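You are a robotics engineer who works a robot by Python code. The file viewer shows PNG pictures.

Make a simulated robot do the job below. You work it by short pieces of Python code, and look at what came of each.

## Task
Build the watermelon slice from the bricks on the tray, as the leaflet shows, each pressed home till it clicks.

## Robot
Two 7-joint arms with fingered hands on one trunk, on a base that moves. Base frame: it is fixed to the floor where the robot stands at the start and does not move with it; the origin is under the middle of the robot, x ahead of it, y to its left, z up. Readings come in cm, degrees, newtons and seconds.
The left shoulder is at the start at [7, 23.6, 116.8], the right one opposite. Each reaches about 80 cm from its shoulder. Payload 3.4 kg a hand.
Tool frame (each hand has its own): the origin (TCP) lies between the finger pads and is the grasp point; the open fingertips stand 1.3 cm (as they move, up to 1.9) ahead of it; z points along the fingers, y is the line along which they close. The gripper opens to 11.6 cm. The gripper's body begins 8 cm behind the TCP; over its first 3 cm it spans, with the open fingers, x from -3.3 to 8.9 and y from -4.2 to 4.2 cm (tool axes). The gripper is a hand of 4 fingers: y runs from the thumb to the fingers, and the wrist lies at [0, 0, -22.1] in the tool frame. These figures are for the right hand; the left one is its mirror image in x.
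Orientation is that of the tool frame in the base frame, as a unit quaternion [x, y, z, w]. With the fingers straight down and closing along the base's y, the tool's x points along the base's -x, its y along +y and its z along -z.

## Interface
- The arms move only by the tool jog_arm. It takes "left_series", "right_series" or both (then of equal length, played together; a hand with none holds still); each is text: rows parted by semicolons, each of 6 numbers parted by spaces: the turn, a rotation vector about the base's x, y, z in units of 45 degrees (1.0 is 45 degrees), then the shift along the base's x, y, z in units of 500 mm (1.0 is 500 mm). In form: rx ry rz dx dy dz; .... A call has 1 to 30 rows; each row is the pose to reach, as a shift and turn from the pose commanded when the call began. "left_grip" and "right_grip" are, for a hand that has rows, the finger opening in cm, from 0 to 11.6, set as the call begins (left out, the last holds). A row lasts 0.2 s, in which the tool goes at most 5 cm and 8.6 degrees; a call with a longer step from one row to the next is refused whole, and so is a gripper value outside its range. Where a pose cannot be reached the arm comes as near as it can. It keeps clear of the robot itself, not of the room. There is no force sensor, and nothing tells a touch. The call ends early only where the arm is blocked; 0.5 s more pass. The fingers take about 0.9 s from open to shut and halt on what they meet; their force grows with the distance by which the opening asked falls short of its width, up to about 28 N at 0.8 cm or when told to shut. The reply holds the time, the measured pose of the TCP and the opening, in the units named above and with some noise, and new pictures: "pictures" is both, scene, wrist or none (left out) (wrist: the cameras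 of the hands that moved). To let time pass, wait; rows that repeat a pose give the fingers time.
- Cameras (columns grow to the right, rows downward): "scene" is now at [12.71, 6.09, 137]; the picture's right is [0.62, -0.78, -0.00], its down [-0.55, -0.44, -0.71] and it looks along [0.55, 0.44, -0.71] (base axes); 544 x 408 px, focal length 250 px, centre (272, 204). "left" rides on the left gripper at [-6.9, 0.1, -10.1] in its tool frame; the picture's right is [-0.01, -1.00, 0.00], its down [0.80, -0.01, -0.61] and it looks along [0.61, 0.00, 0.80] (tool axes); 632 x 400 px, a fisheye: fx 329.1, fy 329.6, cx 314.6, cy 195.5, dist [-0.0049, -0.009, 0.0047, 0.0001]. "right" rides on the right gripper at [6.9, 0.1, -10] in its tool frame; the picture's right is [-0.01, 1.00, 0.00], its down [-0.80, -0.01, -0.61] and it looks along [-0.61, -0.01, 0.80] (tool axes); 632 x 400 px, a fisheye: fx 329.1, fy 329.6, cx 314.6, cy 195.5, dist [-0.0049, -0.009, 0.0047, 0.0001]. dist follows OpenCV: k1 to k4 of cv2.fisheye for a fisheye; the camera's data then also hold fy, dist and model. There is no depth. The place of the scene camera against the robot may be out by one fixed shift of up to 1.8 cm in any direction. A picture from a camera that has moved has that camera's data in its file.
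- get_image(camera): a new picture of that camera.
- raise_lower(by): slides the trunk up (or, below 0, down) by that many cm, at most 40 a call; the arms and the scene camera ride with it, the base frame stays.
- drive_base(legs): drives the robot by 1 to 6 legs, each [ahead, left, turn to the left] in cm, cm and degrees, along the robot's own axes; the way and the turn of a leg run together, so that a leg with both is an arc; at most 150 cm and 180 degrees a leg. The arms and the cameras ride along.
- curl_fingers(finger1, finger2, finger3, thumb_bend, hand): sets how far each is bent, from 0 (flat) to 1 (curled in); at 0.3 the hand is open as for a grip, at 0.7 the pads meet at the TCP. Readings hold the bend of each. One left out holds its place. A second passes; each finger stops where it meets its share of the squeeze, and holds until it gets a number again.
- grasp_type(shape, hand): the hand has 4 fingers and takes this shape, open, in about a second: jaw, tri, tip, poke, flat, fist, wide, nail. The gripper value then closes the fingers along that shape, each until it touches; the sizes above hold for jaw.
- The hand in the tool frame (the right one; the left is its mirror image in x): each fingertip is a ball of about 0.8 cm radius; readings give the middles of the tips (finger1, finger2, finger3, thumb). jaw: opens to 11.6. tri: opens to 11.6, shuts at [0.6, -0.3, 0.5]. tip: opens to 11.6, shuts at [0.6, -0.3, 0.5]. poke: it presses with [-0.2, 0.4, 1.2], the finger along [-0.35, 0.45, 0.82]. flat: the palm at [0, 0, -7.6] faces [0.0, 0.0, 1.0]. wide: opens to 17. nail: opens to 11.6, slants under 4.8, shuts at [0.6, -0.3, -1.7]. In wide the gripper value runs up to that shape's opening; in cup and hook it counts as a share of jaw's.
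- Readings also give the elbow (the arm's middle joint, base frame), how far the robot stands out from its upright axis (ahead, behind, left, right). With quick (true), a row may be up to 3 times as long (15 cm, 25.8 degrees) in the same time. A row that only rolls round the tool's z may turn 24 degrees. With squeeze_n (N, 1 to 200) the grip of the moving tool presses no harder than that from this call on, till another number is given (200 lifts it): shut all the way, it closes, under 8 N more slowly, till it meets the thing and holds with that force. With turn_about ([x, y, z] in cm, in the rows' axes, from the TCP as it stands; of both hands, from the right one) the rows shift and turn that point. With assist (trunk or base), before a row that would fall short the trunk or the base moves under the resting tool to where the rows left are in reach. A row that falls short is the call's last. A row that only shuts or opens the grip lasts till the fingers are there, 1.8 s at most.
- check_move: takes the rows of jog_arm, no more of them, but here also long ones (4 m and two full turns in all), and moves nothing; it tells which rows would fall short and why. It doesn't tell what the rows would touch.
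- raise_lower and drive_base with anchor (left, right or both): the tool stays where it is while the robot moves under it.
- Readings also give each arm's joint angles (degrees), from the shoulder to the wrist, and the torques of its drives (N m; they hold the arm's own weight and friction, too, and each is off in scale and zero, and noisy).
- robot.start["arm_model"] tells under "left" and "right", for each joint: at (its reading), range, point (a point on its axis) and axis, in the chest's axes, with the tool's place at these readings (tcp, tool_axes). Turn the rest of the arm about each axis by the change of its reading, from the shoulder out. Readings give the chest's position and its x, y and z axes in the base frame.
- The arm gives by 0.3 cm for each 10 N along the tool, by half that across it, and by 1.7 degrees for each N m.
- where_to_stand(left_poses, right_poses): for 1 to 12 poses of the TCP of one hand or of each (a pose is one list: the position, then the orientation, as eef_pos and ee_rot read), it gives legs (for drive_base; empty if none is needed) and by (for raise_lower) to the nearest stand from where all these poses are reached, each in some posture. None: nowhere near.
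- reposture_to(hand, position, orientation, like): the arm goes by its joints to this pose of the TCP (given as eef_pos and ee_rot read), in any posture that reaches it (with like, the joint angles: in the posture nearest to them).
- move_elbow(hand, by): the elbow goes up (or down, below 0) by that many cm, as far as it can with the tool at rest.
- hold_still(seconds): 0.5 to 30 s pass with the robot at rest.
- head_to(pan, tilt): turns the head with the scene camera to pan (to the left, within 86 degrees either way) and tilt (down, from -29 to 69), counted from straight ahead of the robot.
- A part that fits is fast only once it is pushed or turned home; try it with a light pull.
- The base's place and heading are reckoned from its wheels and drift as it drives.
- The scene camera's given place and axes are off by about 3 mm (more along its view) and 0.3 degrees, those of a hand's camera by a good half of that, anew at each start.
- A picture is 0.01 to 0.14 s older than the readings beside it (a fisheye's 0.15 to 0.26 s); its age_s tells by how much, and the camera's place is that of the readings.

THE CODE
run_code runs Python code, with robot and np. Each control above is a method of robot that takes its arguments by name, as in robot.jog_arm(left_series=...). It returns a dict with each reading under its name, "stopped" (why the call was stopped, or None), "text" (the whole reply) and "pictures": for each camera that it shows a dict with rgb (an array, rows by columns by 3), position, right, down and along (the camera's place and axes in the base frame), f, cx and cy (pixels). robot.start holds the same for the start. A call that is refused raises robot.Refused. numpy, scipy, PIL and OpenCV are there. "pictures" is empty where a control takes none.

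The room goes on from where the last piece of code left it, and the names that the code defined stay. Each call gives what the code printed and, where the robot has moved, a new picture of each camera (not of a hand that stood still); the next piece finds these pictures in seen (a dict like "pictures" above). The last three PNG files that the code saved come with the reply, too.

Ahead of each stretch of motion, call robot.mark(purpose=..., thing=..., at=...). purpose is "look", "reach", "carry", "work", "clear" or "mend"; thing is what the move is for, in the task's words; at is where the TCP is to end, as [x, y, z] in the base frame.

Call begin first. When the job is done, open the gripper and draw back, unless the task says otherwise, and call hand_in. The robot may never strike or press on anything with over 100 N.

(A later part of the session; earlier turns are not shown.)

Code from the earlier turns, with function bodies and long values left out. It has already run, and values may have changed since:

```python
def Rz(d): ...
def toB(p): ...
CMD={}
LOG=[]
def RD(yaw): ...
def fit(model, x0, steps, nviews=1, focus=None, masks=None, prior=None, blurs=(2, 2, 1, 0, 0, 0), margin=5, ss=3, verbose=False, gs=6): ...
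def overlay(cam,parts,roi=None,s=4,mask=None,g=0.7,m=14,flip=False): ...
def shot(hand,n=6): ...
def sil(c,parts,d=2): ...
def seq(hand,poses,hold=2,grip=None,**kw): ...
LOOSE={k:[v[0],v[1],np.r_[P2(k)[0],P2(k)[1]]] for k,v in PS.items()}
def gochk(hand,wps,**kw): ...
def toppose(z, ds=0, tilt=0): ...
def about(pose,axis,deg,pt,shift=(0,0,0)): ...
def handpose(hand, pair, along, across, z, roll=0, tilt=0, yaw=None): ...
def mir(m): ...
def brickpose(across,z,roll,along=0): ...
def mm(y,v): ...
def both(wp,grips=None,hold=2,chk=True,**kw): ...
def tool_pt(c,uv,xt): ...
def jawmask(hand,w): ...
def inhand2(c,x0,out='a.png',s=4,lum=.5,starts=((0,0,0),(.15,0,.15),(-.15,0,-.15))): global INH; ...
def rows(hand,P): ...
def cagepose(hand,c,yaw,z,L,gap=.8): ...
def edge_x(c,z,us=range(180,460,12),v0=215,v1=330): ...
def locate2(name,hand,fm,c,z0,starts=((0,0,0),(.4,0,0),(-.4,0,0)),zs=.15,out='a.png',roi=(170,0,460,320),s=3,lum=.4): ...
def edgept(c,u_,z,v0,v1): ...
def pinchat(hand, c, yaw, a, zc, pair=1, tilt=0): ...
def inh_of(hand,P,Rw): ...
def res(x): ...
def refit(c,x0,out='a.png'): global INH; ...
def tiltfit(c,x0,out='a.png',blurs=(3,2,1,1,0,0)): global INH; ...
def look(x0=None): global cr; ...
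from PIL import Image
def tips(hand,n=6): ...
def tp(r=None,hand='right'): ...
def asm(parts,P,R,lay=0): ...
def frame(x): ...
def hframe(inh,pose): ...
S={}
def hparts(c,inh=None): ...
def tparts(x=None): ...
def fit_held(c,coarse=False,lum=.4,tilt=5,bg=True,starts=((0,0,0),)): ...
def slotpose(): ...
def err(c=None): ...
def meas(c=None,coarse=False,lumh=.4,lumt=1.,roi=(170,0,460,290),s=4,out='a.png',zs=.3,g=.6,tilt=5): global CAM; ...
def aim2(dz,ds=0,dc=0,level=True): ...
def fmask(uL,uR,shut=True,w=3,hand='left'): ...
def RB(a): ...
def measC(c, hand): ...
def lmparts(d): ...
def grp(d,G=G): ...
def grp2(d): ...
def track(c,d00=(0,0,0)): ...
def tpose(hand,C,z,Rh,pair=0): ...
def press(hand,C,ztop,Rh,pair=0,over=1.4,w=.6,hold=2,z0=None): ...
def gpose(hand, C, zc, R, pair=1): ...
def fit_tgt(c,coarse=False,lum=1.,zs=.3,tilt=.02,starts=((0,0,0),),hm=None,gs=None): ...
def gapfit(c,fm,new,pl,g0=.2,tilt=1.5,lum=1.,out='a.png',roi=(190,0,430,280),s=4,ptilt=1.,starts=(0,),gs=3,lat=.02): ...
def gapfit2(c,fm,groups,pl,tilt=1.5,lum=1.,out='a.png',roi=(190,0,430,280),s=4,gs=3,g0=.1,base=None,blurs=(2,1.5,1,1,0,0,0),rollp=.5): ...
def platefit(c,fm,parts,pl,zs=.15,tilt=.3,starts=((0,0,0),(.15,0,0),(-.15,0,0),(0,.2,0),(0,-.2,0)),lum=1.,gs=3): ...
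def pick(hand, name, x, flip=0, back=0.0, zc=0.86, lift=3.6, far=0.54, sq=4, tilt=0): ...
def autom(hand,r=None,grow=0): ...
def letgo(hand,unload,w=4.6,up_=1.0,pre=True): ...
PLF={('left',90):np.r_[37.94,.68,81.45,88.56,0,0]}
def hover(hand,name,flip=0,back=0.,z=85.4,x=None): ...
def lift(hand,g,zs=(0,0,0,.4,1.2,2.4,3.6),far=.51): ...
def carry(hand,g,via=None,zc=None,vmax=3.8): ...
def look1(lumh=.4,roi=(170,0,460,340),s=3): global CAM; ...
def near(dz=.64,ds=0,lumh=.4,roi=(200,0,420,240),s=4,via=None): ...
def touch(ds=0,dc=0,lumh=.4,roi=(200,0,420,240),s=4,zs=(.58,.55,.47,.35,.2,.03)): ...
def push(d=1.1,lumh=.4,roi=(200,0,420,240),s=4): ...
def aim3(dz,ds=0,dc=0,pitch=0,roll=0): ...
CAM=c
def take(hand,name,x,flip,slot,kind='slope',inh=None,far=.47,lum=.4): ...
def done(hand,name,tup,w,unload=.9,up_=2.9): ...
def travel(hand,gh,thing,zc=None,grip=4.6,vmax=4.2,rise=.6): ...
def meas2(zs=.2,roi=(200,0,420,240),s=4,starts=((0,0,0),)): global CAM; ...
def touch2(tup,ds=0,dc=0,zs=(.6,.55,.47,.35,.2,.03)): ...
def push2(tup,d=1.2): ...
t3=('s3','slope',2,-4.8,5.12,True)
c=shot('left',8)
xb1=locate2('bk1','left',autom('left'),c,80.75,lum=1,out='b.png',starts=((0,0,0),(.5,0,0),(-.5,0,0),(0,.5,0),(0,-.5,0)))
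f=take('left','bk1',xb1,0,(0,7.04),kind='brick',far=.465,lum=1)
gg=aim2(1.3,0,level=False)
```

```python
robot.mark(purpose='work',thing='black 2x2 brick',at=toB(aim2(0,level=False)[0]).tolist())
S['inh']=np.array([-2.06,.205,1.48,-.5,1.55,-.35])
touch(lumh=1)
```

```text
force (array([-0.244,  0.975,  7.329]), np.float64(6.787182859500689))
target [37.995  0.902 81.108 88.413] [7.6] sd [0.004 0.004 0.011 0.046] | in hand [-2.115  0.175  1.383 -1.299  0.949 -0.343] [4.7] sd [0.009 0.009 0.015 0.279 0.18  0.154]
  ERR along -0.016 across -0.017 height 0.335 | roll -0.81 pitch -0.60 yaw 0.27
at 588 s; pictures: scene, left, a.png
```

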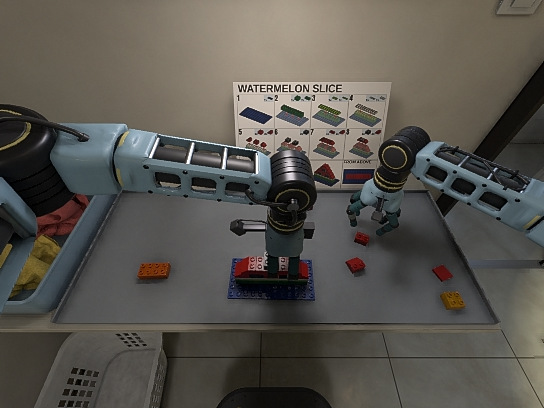

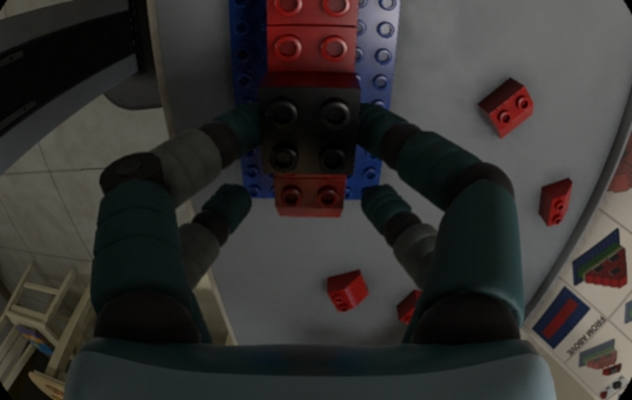

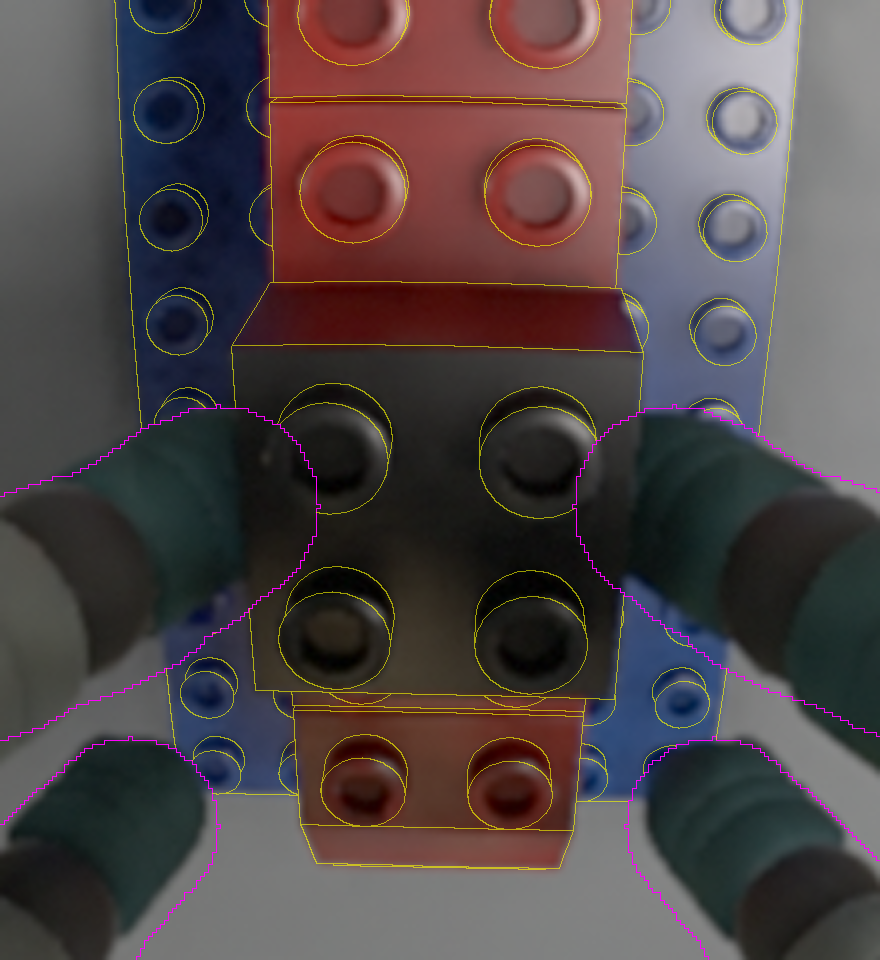

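```python
push(1.2,lumh=1)
```

```text
tips y [ 2.02  3.37 -2.89 -2.  ] z [0.42 0.65 0.57 0.36] near gap 2.42 far gap 4.66 [0.62, 0.53, 0.55, 0.6]
force (array([-1.421,  3.395, 25.696]), np.float64(23.44899132346082))
target [38.003  0.898 80.413 88.474] [7.5] sd [0.003 0.004 0.009 0.044] | in hand [-2.091  0.148  1.302 -1.16   2.078 -0.338] [4.5] sd [0.007 0.011 0.013 0.317 0.157 0.146]
  ERR along -0.043 across -0.034 height -0.090 | roll -0.69 pitch 0.50 yaw 0.22
at 589 s; pictures: scene, left, a.png
```

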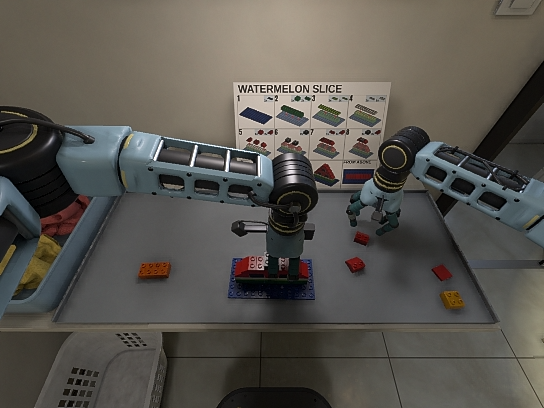

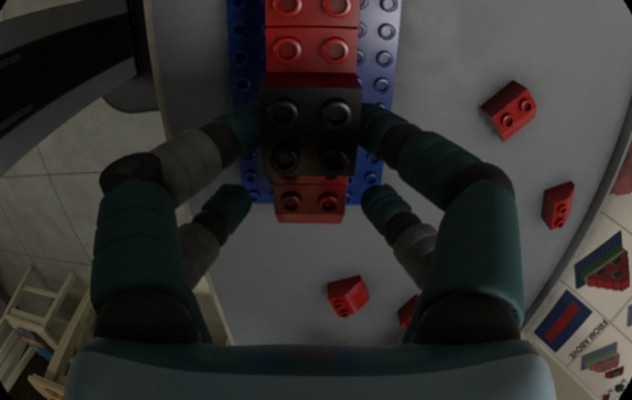

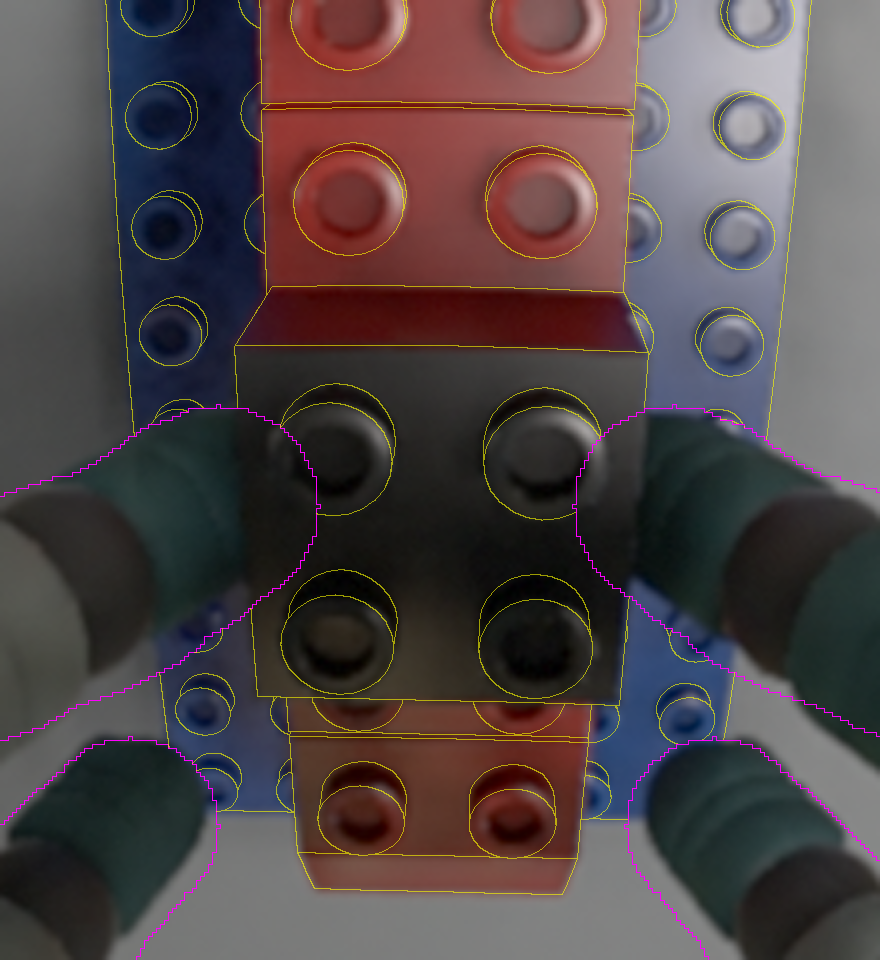

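```python
done('left','bk1',('bk1','brick',2,0,7.04,False),w=5.3,unload=.9,up_=3.3)
print(CMD['left'][0])
LOOSE['s4'][2]=np.array([51.815,-1.473,-44.3])
travel('left',hover('left','s4',flip=0,back=.25,z=85.4),'red slope brick',rise=.4)
c=shot('left',8); x4=locate2('s4','left',autom('left'),c,80.75,lum=.3,out='b.png',starts=((0,0,0),(.5,0,0),(-.5,0,0),(0,.5,0),(0,-.5,0)))
```

```text
tips y [ 3.47  3.43 -3.43 -3.47] z [0.52 0.42 0.47 0.5 ] near gap 5.34 far gap 5.26 [0.52, 0.51, 0.52, 0.52]
plate alone [38.057  0.898 81.607 88.178  0.537  0.516] [5.7] [0.007 0.01  0.025 0.067 0.154 0.167]
plate [38.026  0.881 81.55  88.389  0.293  0.167] [6.0]
   bk1 gap 0.030 +- 0.019 pitch 0.09 +- 0.21 roll -0.33
model shift [-0.012 -0.005  0.     0.092]
[38.162 -1.273 92.955]
left t 594.8 cmd [50.05   0.012 85.4  ] yaw -44.3 dev [ 0.09   0.059 -0.03 ] [ 0.2  0.3 -0.2] w 4.6 
   q [86.1, 9.2, -102.4, 72.5, -89.8, 76.7, -70.8] tq [14.81, -0.68, 5.53, -0.47, -0.02, -0.18, 0.16]
locate s4 [ 51.637  -1.429 -45.362  80.767] moved [-0.178  0.044 -1.062] [1.8]
at 595 s; pictures: scene, left, c.png, b.png
```

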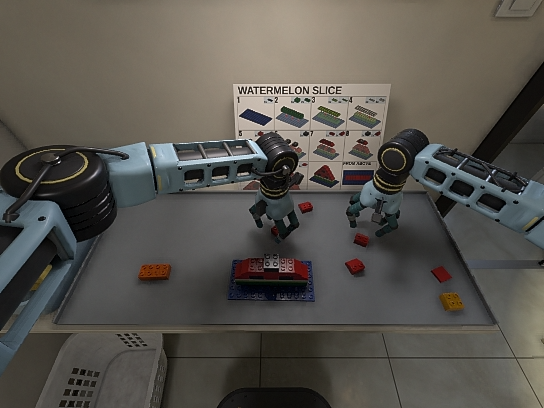

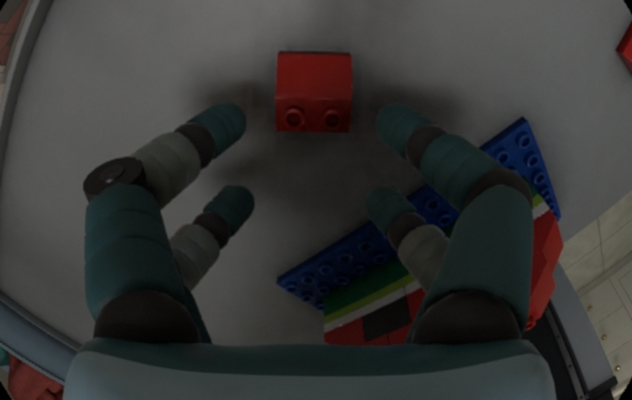

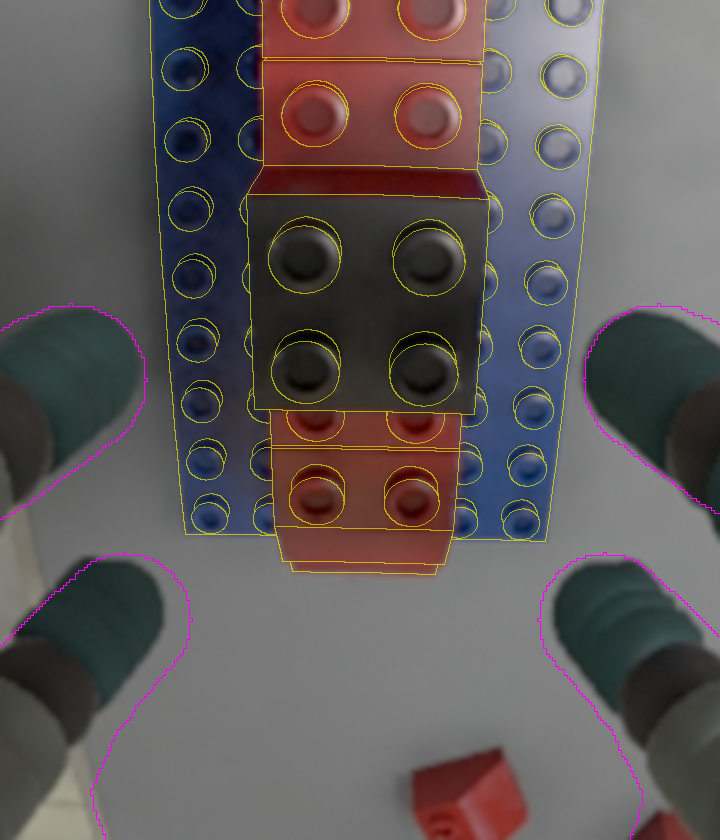

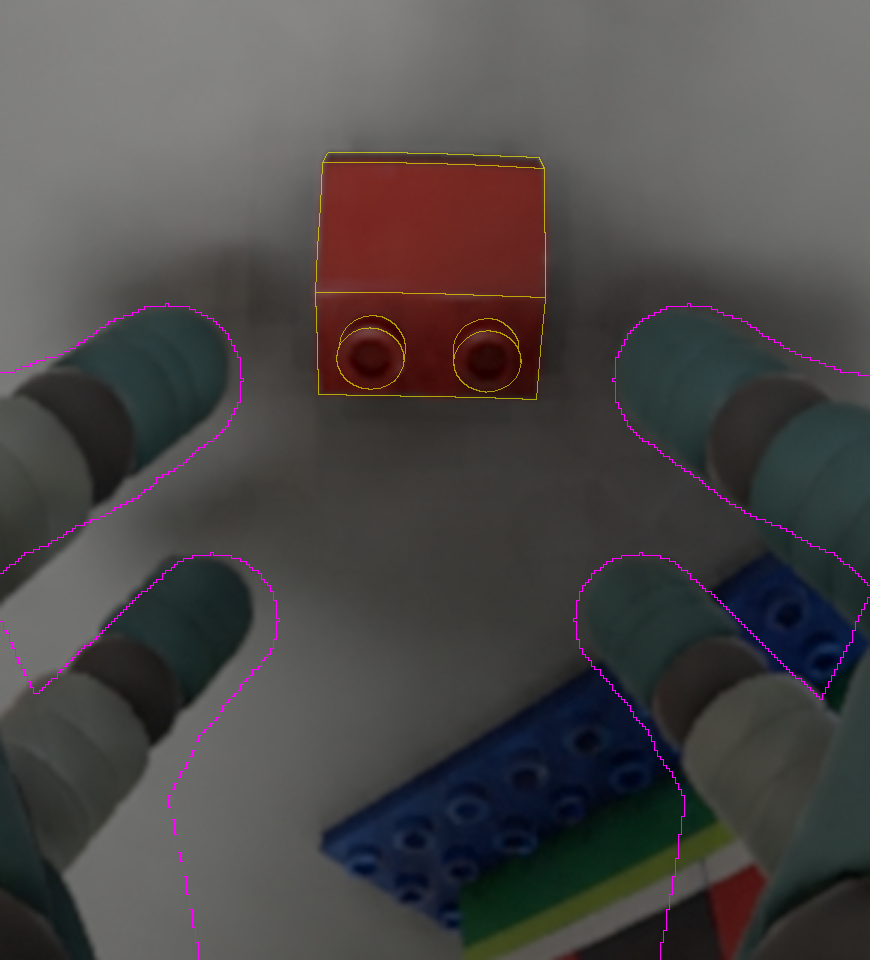

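```python
f=take('left','s4',x4,0,(3.2,7.04),far=.465)
T=np.array(LOG[-1]['left_fingertips']); assert T[1,1]>2.8 and T[2,1]<-2.7
assert f['rms'][0]<4.5
gg=aim2(1.4,.6,level=False); print(gg[0],CMD['left'][0])
carry('left',gg,zc=gg[0][2]+2.4)
look1()
```

```text
tips y [ 2.61  1.08 -1.31 -2.02] z [0.54 0.47 0.64 0.49] near gap 3.03 far gap 0.79 [0.57, 0.68, 0.66, 0.62]
   tips y [ 2.35  0.43 -0.47 -1.71] z [0.46 0.31 0.25 0.28] near gap 2.46 far gap -0.70 [0.59, 0.72, 0.72, 0.62]
   tips y [ 2.3   3.2  -3.19 -1.73] z [0.48 0.6  0.55 0.38] near gap 2.43 far gap 4.79 [0.6, 0.53, 0.54, 0.62]
[-2.268  0.443  1.416  0.189 -0.575  0.019] [2.1]
[38.507  2.413 91.33 ] [49.9    0.089 85.727]
left t 604.8 cmd [38.507  2.413 91.33 ] yaw 88.4 dev [-0.004 -0.062 -0.09 ] [0.1 0.1 0.2] w 2.57 
   q [98.8, 23.5, -104.3, 110.3, -86.3, 76.6, 84.0] tq [12.06, -0.6, 5.96, -1.32, 0.09, -0.07, 0.09]
   tips y [ 2.3   3.2  -3.19 -1.73] z [0.48 0.6  0.55 0.38] near gap 2.43 far gap 4.79 [0.6, 0.53, 0.54, 0.62]
target [37.975  0.828 81.374 88.428] [7.2] sd [0.003 0.007 0.009 0.031] | in hand [-2.233  0.476  1.378  1.504  1.644 -0.688] [2.1] sd [0.006 0.006 0.011 0.227 0.177 0.152]
  ERR along 0.623 across -0.019 height 1.513 | roll 1.31 pitch 2.24 yaw -0.76
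at 605 s; pictures: scene, left, b.png, a.png
```

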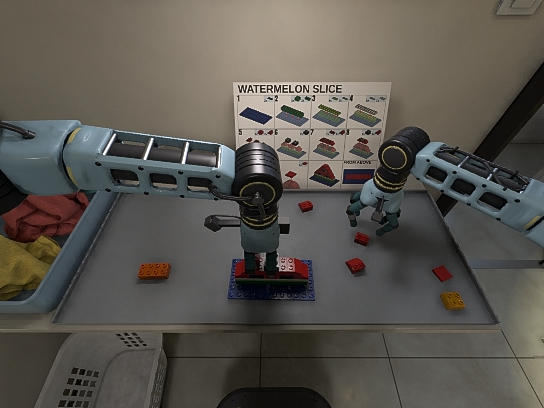

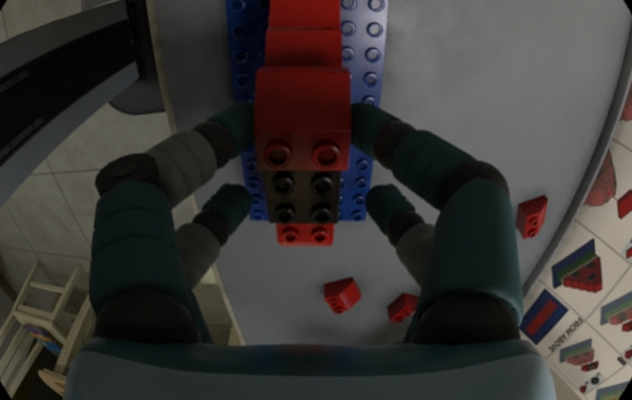

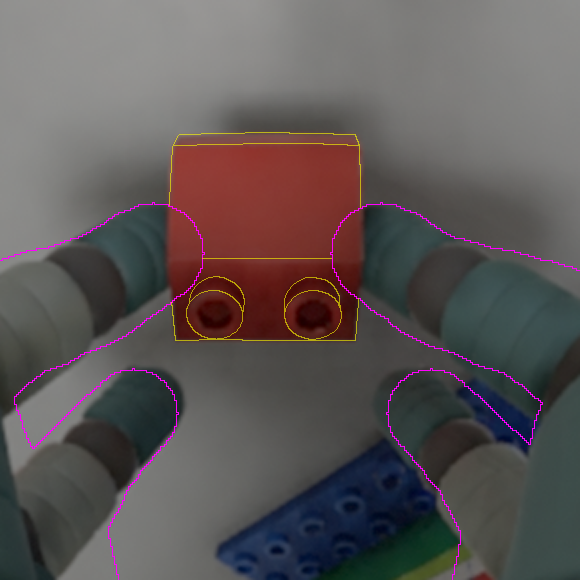

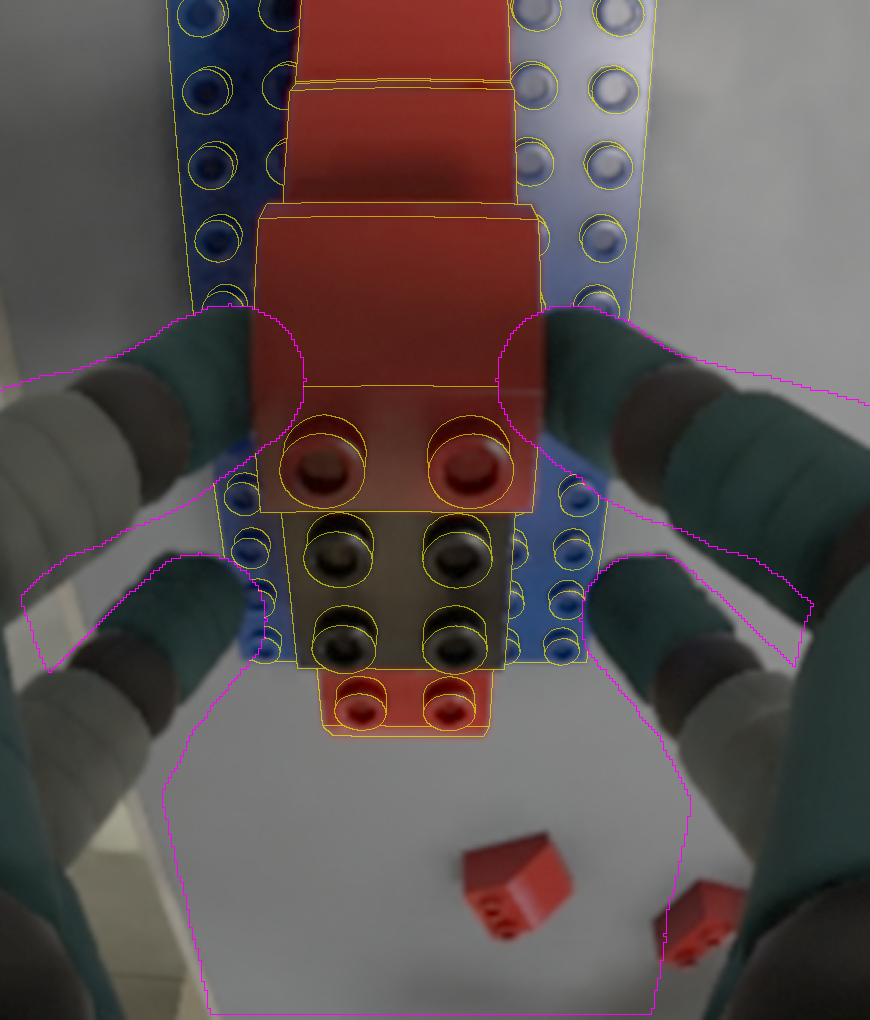

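```python
S['inh']=np.array([-2.26,.45,1.41,.5,-.1,-.15])
seq('left',[aim3(1.2,.42),aim3(.9,.24),aim3(.7,.09),aim3(.62,0)],hold=4,quiet=True)
meas2()
```

```text
target [38.024  0.857 81.386 88.64 ] [6.9]
  ERR along -0.031 across 0.037 height 0.608 | roll -0.00 pitch -0.01 yaw -0.21
at 607 s; pictures: scene, left, a.png
```

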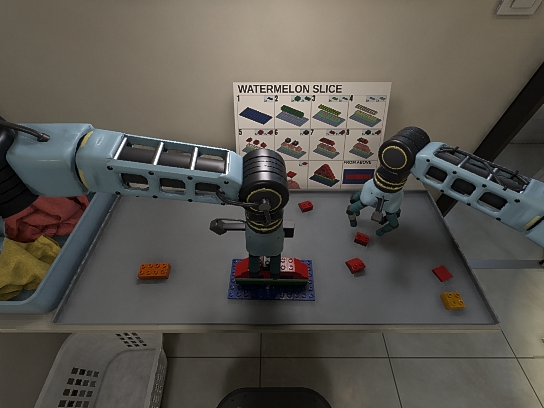

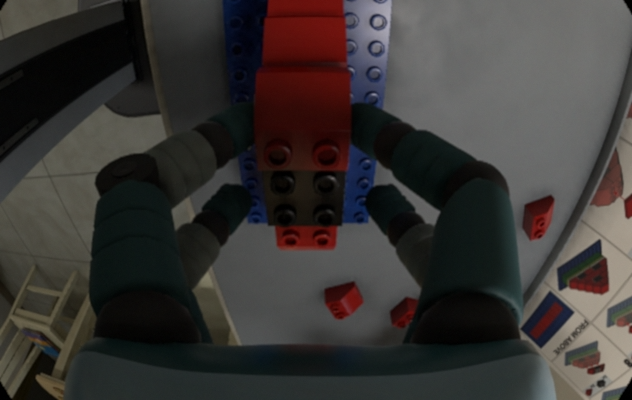

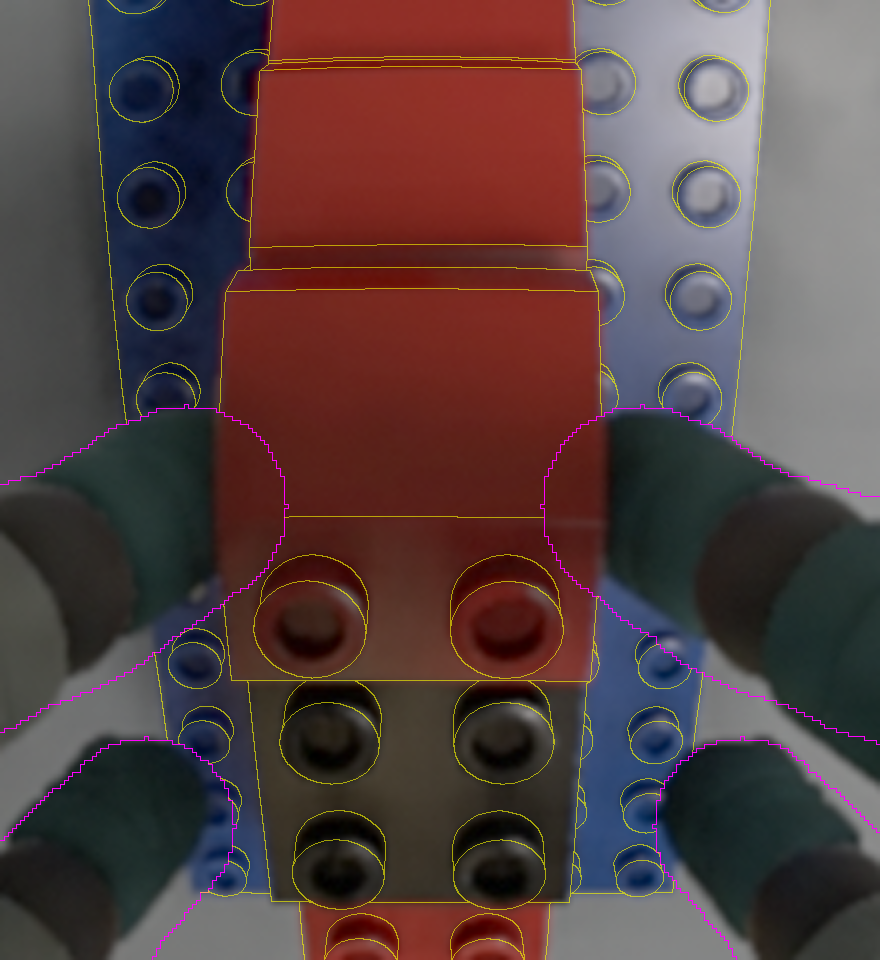

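```python
t4=('s4','slope',2,3.2,7.04,False)
xx=touch2(t4,ds=-.02)
```

```text
force (array([-0.935,  0.885,  4.566]), np.float64(3.6454499641839053))
target [38.012  0.89  81.165 88.429] [7.2]
  ERR along -0.050 across -0.001 height 0.250 | roll -0.01 pitch 0.02 yaw 0.21
plate [37.993  0.909 81.166 88.38   0.328  0.142] [7.0]
   s4 gap 0.330 +- 0.019 pitch 0.37 +- 0.36 roll -0.03
at 608 s; pictures: scene, left, a.png
```

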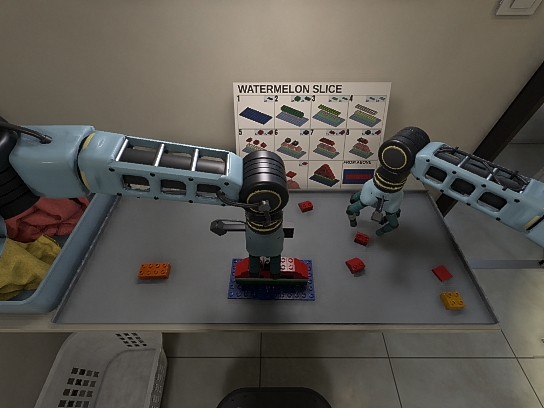

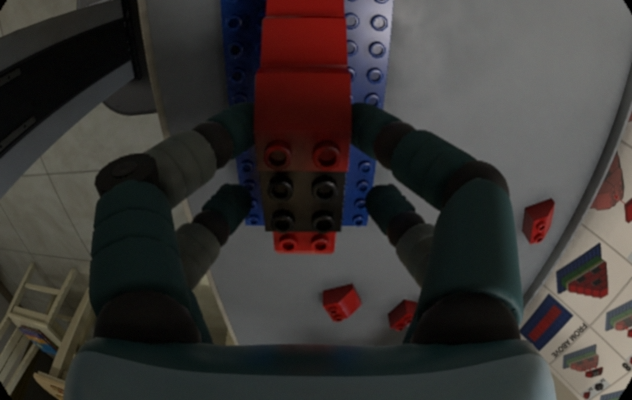

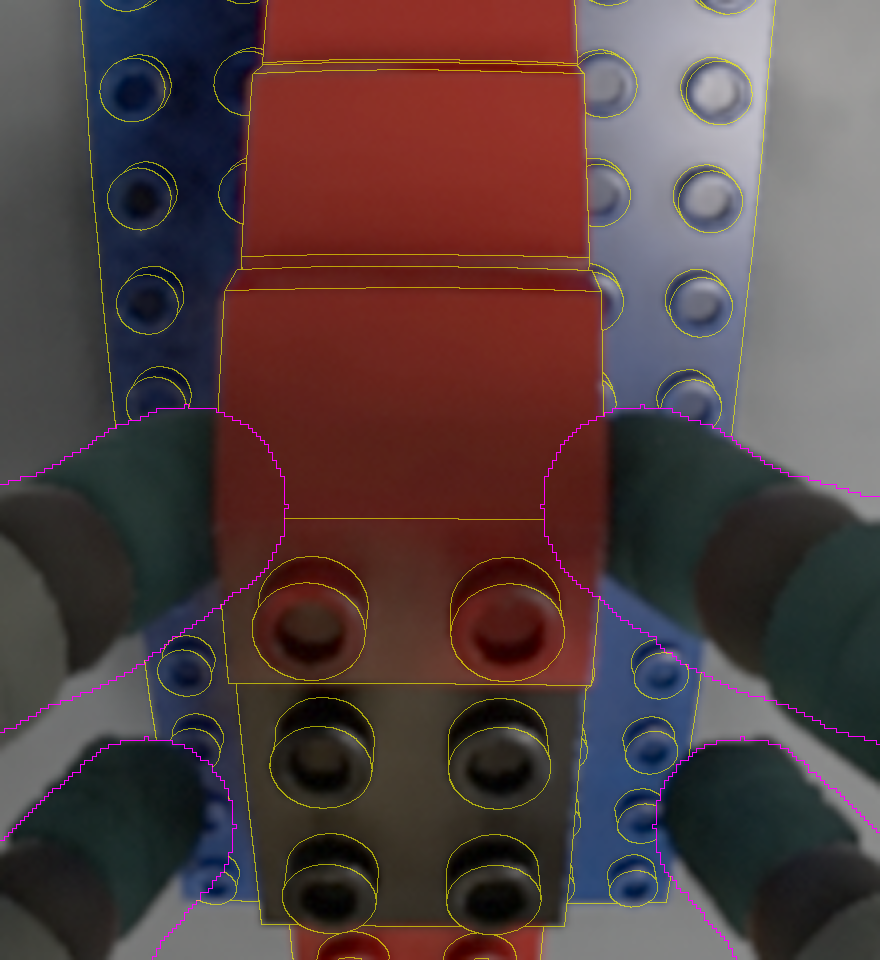

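```python
xx=push2(t4,1.3)
```

```text
tips y [ 2.21  3.2  -3.19 -1.8 ] z [0.46 0.6  0.55 0.4 ] near gap 2.41 far gap 4.79 [0.6, 0.53, 0.54, 0.62]
force (array([-0.064,  3.793, 27.447]), np.float64(25.841839277747088))
target [38.036  0.838 80.32  88.57 ] [7.4]
  ERR along -0.006 across 0.018 height -0.202 | roll -0.02 pitch -0.04 yaw 0.07
plate [38.003  0.822 80.322 88.5   -0.187  0.3  ] [7.3]
   s4 gap -0.007 +- 0.019 pitch 0.83 +- 0.33 roll 0.06
at 610 s; pictures: scene, left, a.png
```

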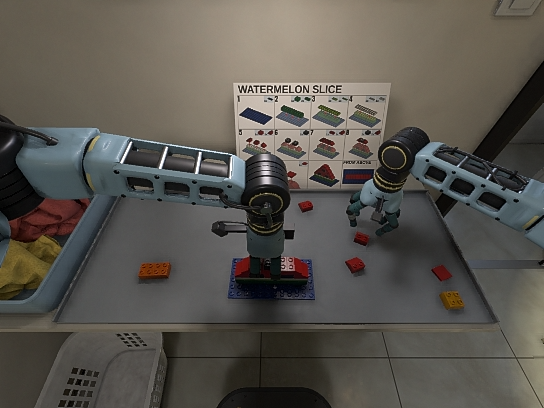

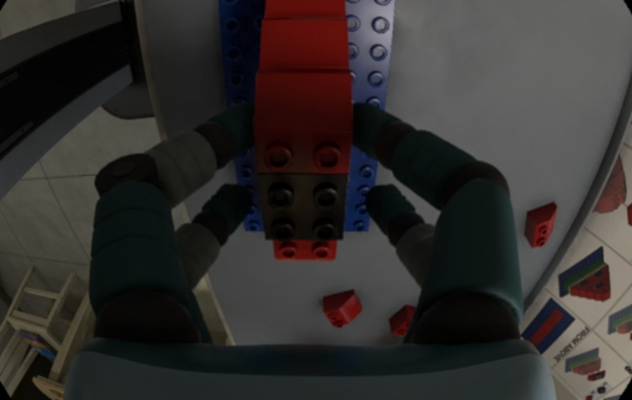

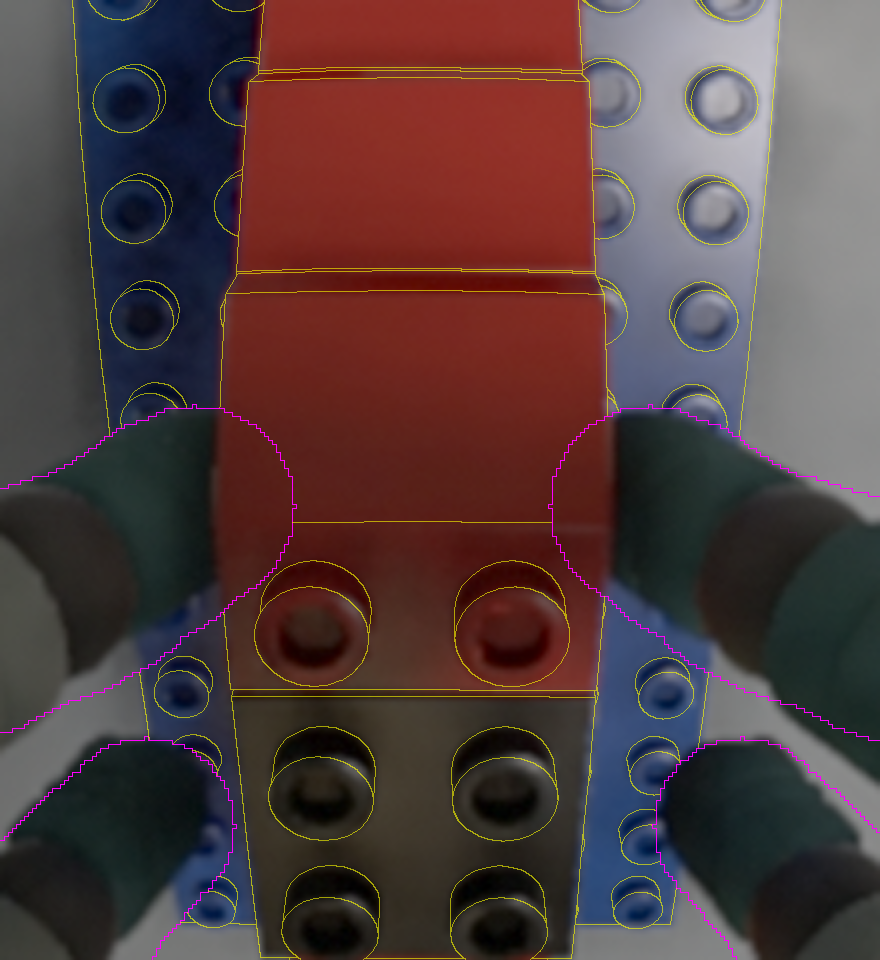

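```python
done('left','s4',t4,w=5.4,unload=1.0,up_=3.3)
p,R=CMD['left']; goal=np.array([41,25,95.5]); robot.mark(purpose='clear',thing='red slope brick',at=toB(goal).tolist())
gochk('left',[(p+[.3,4,1.2],R),(goal,RD(80))],vmax=4.2,hold=1)
PLF['right',90]=np.array([38.28,.9,81.8,88.45,0,0])
c=shot('right',8); x6=locate2('s6','right',autom('right'),c,81.15,lum=.3,out=None)
f=take('right','s6',x6,180,(-3.2,7.04),far=.5)
assert f['rms'][0]<4.5
gg=aim2(1.4,.7,level=False); print(gg[0],CMD['right'][0])
carry('right',gg,zc=gg[0][2]+2.0)
look1()
```

```text
tips y [ 3.61  3.55 -3.63 -3.47] z [0.41 0.51 0.46 0.35] near gap 5.48 far gap 5.58 [0.51, 0.51, 0.51, 0.5]
plate alone [38.032  0.83  81.456 88.367  0.347  0.531] [5.4] [0.006 0.01  0.02  0.058 0.121 0.144]
plate [38.011  0.811 81.42  88.528  0.324  0.136] [5.2]
   s4 gap 0.085 +- 0.018 pitch 1.90 +- 0.25 roll -0.20
model shift [-0.015 -0.07   0.     0.139]
left t 614.3 cmd [41.  25.  95.5] yaw 80.0 dev [ 0.004  0.027 -0.02 ] [-0.1 -0.1  0.5] w 5.49 
   q [103.7, 66.2, -104.0, 120.3, -86.2, 85.7, 43.7] tq [9.31, -2.19, 5.77, -0.97, -0.07, -0.17, 0.15]
locate s6 [ 48.649 -22.366 -26.506  81.11 ] moved [-0.008 -0.005 -0.113] [2.0]
   tips y [ 2.29  1.35 -1.3  -2.36] z [0.53 0.54 0.46 0.51] near gap 3.05 far gap 1.05 [0.6, 0.66, 0.66, 0.6]
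   tips y [ 2.08  0.5  -0.34 -2.08] z [0.4  0.4  0.29 0.34] near gap 2.56 far gap -0.76 [0.61, 0.72, 0.72, 0.6]
   tips y [ 1.93  2.57 -2.51 -2.14] z [0.48 0.64 0.48 0.42] near gap 2.47 far gap 3.48 [0.62, 0.58, 0.58, 0.6]
[ 1.907 -0.017  1.319 -1.325 -0.535  0.563] [2.3]
[38.09  -4.916 91.541] [ 50.407 -23.321  86.07 ]
right t 623.3 cmd [38.09  -4.916 91.541] yaw -92.1 dev [-0.046  0.178 -0.071] [-0.1 -0.   0.1] w 2.56 
   q [68.2, 29.0, -74.9, 115.7, 73.1, -101.1, 84.4] tq [9.86, -0.13, 5.32, 2.17, -0.12, 0.22, -0.07]
   tips y [ 1.93  2.72 -2.62 -2.14] z [0.48 0.66 0.55 0.42] near gap 2.47 far gap 3.74 [0.62, 0.57, 0.57, 0.6]
target [38.31   0.877 81.673 88.578] [5.7] sd [0.005 0.007 0.022 0.108] | in hand [ 1.906 -0.008  1.344 -1.113 -0.554  0.54 ] [2.6] sd [0.009 0.007 0.015 0.187 0.115 0.11 ]
  ERR along 0.677 across -0.027 height 1.503 | roll 0.20 pitch -0.03 yaw -0.15
at 623 s; pictures: scene, right, left, c.png, b.png, a.png
```

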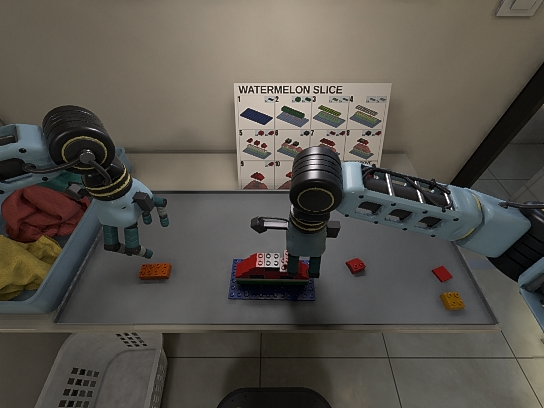

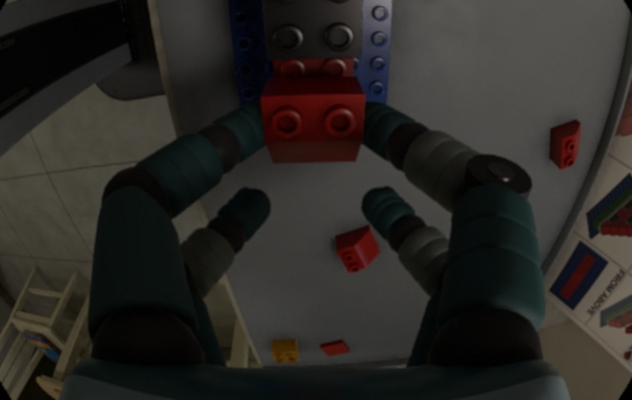

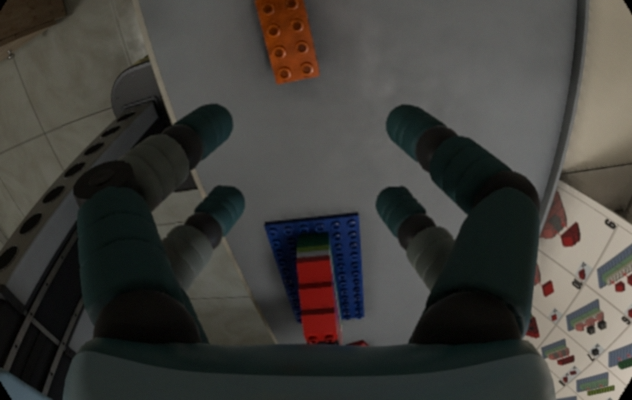

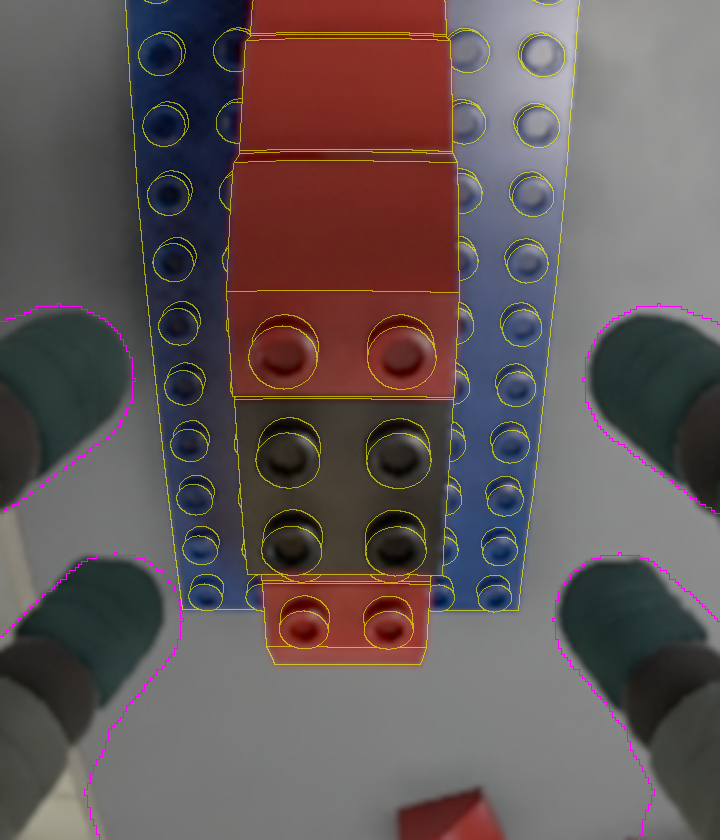

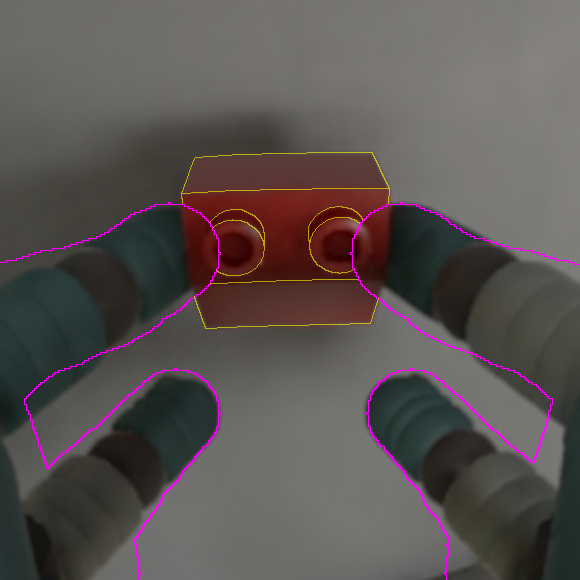

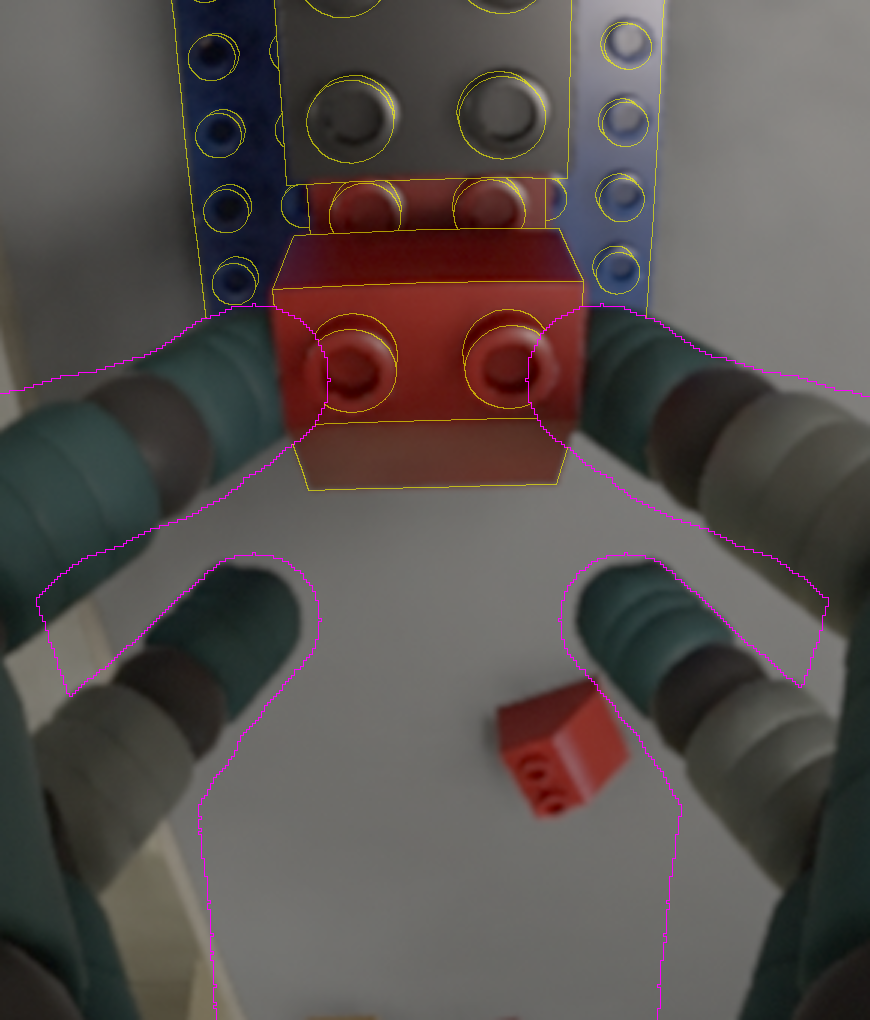

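```python
S['inh']=np.array([1.906,-.012,1.333,-1.2,-.55,.55])
seq('right',[aim3(1.2,.47),aim3(.9,.26),aim3(.7,.1),aim3(.62,.01)],hold=4,quiet=True)
meas2()
```

```text
target [38.219  0.875 81.586 88.563] [6.1]
  ERR along 0.004 across 0.089 height 0.708 | roll 0.02 pitch -0.01 yaw 0.01
at 625 s; pictures: scene, right, a.png
```

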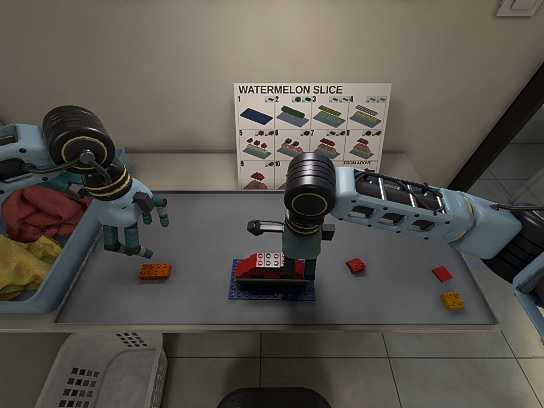

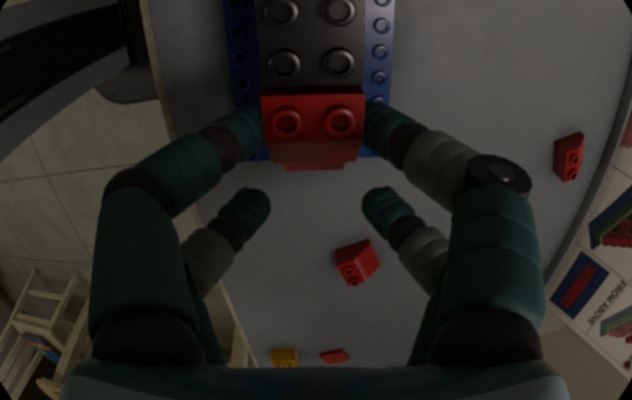

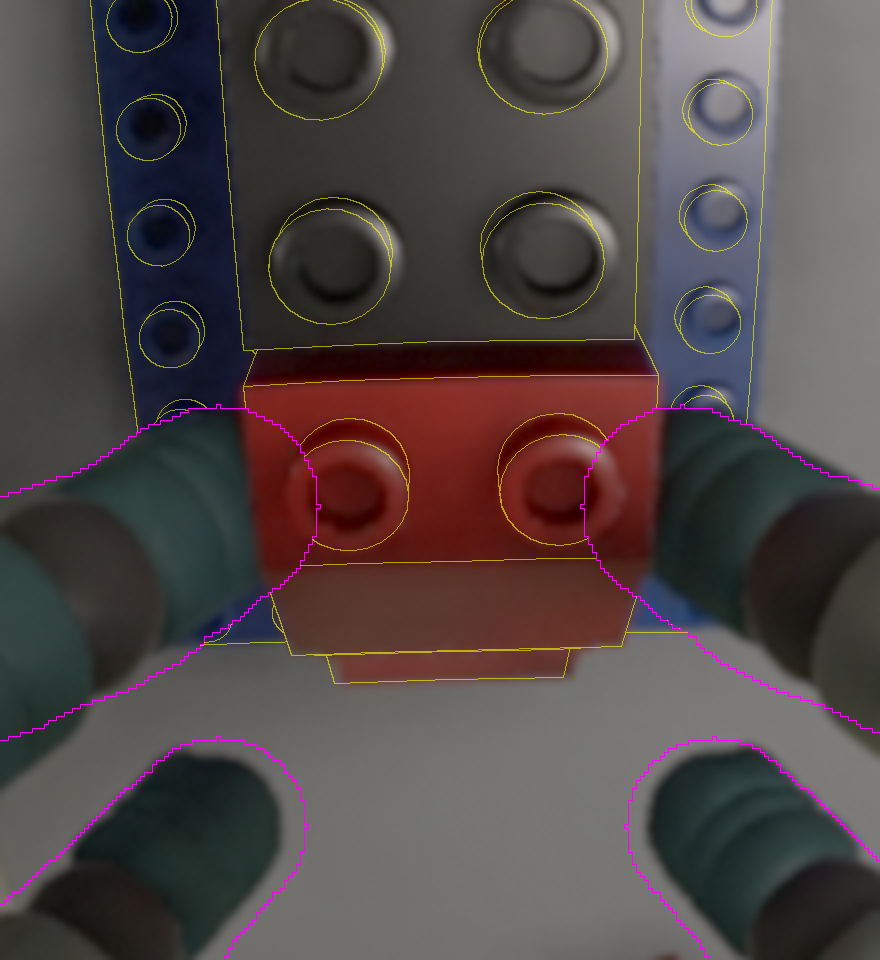

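```python
c=CAM; x0=S['tx'].copy()
hm=sil(c,hparts(c),3)|S['fm']
best=None
for d in [(0,0,0),(.1,0,0),(.1,0,.15),(0,.1,.15),(.15,-.1,0)]:
    f=fit(lambda x,v:(c,tparts(x)),np.r_[x0[:4],0,0]+np.r_[d,0,0,0],[.03,.03,.05,.3,.4,.4],masks=[hm],blurs=(2,1.5,1,1,0,0,0),prior=[1,1,.3,5,.6,.6],lum=1,gs=3); print(f['x'],f['rms'])
    if best is None or f['rms'][0]<best['rms'][0]: best=f
S['tx']=best['x']; err(c)
hp=[dict(q,lay=1+S['slot'][1]) for q in hparts(c)]
Image.fromarray(overlay(c,tparts()+hp,roi=(200,0,420,240),s=4,mask=S['fm'],g=.6)).save('a.png')
```

```text
[38.154  0.873 81.543 88.934  0.3    0.426] [6.3]
[38.199  0.907 81.646 88.969  0.324  0.15 ] [6.0]
[38.191  0.901 81.623 88.985  0.367  0.215] [6.2]
[38.161  0.88  81.568 89.137  0.306  0.389] [6.2]
[38.202  0.908 81.631 88.935  0.332  0.126] [6.0]
  ERR along -0.004 across 0.067 height 0.665 | roll 0.17 pitch -0.31 yaw -0.39
at 625 s; pictures: a.png
```

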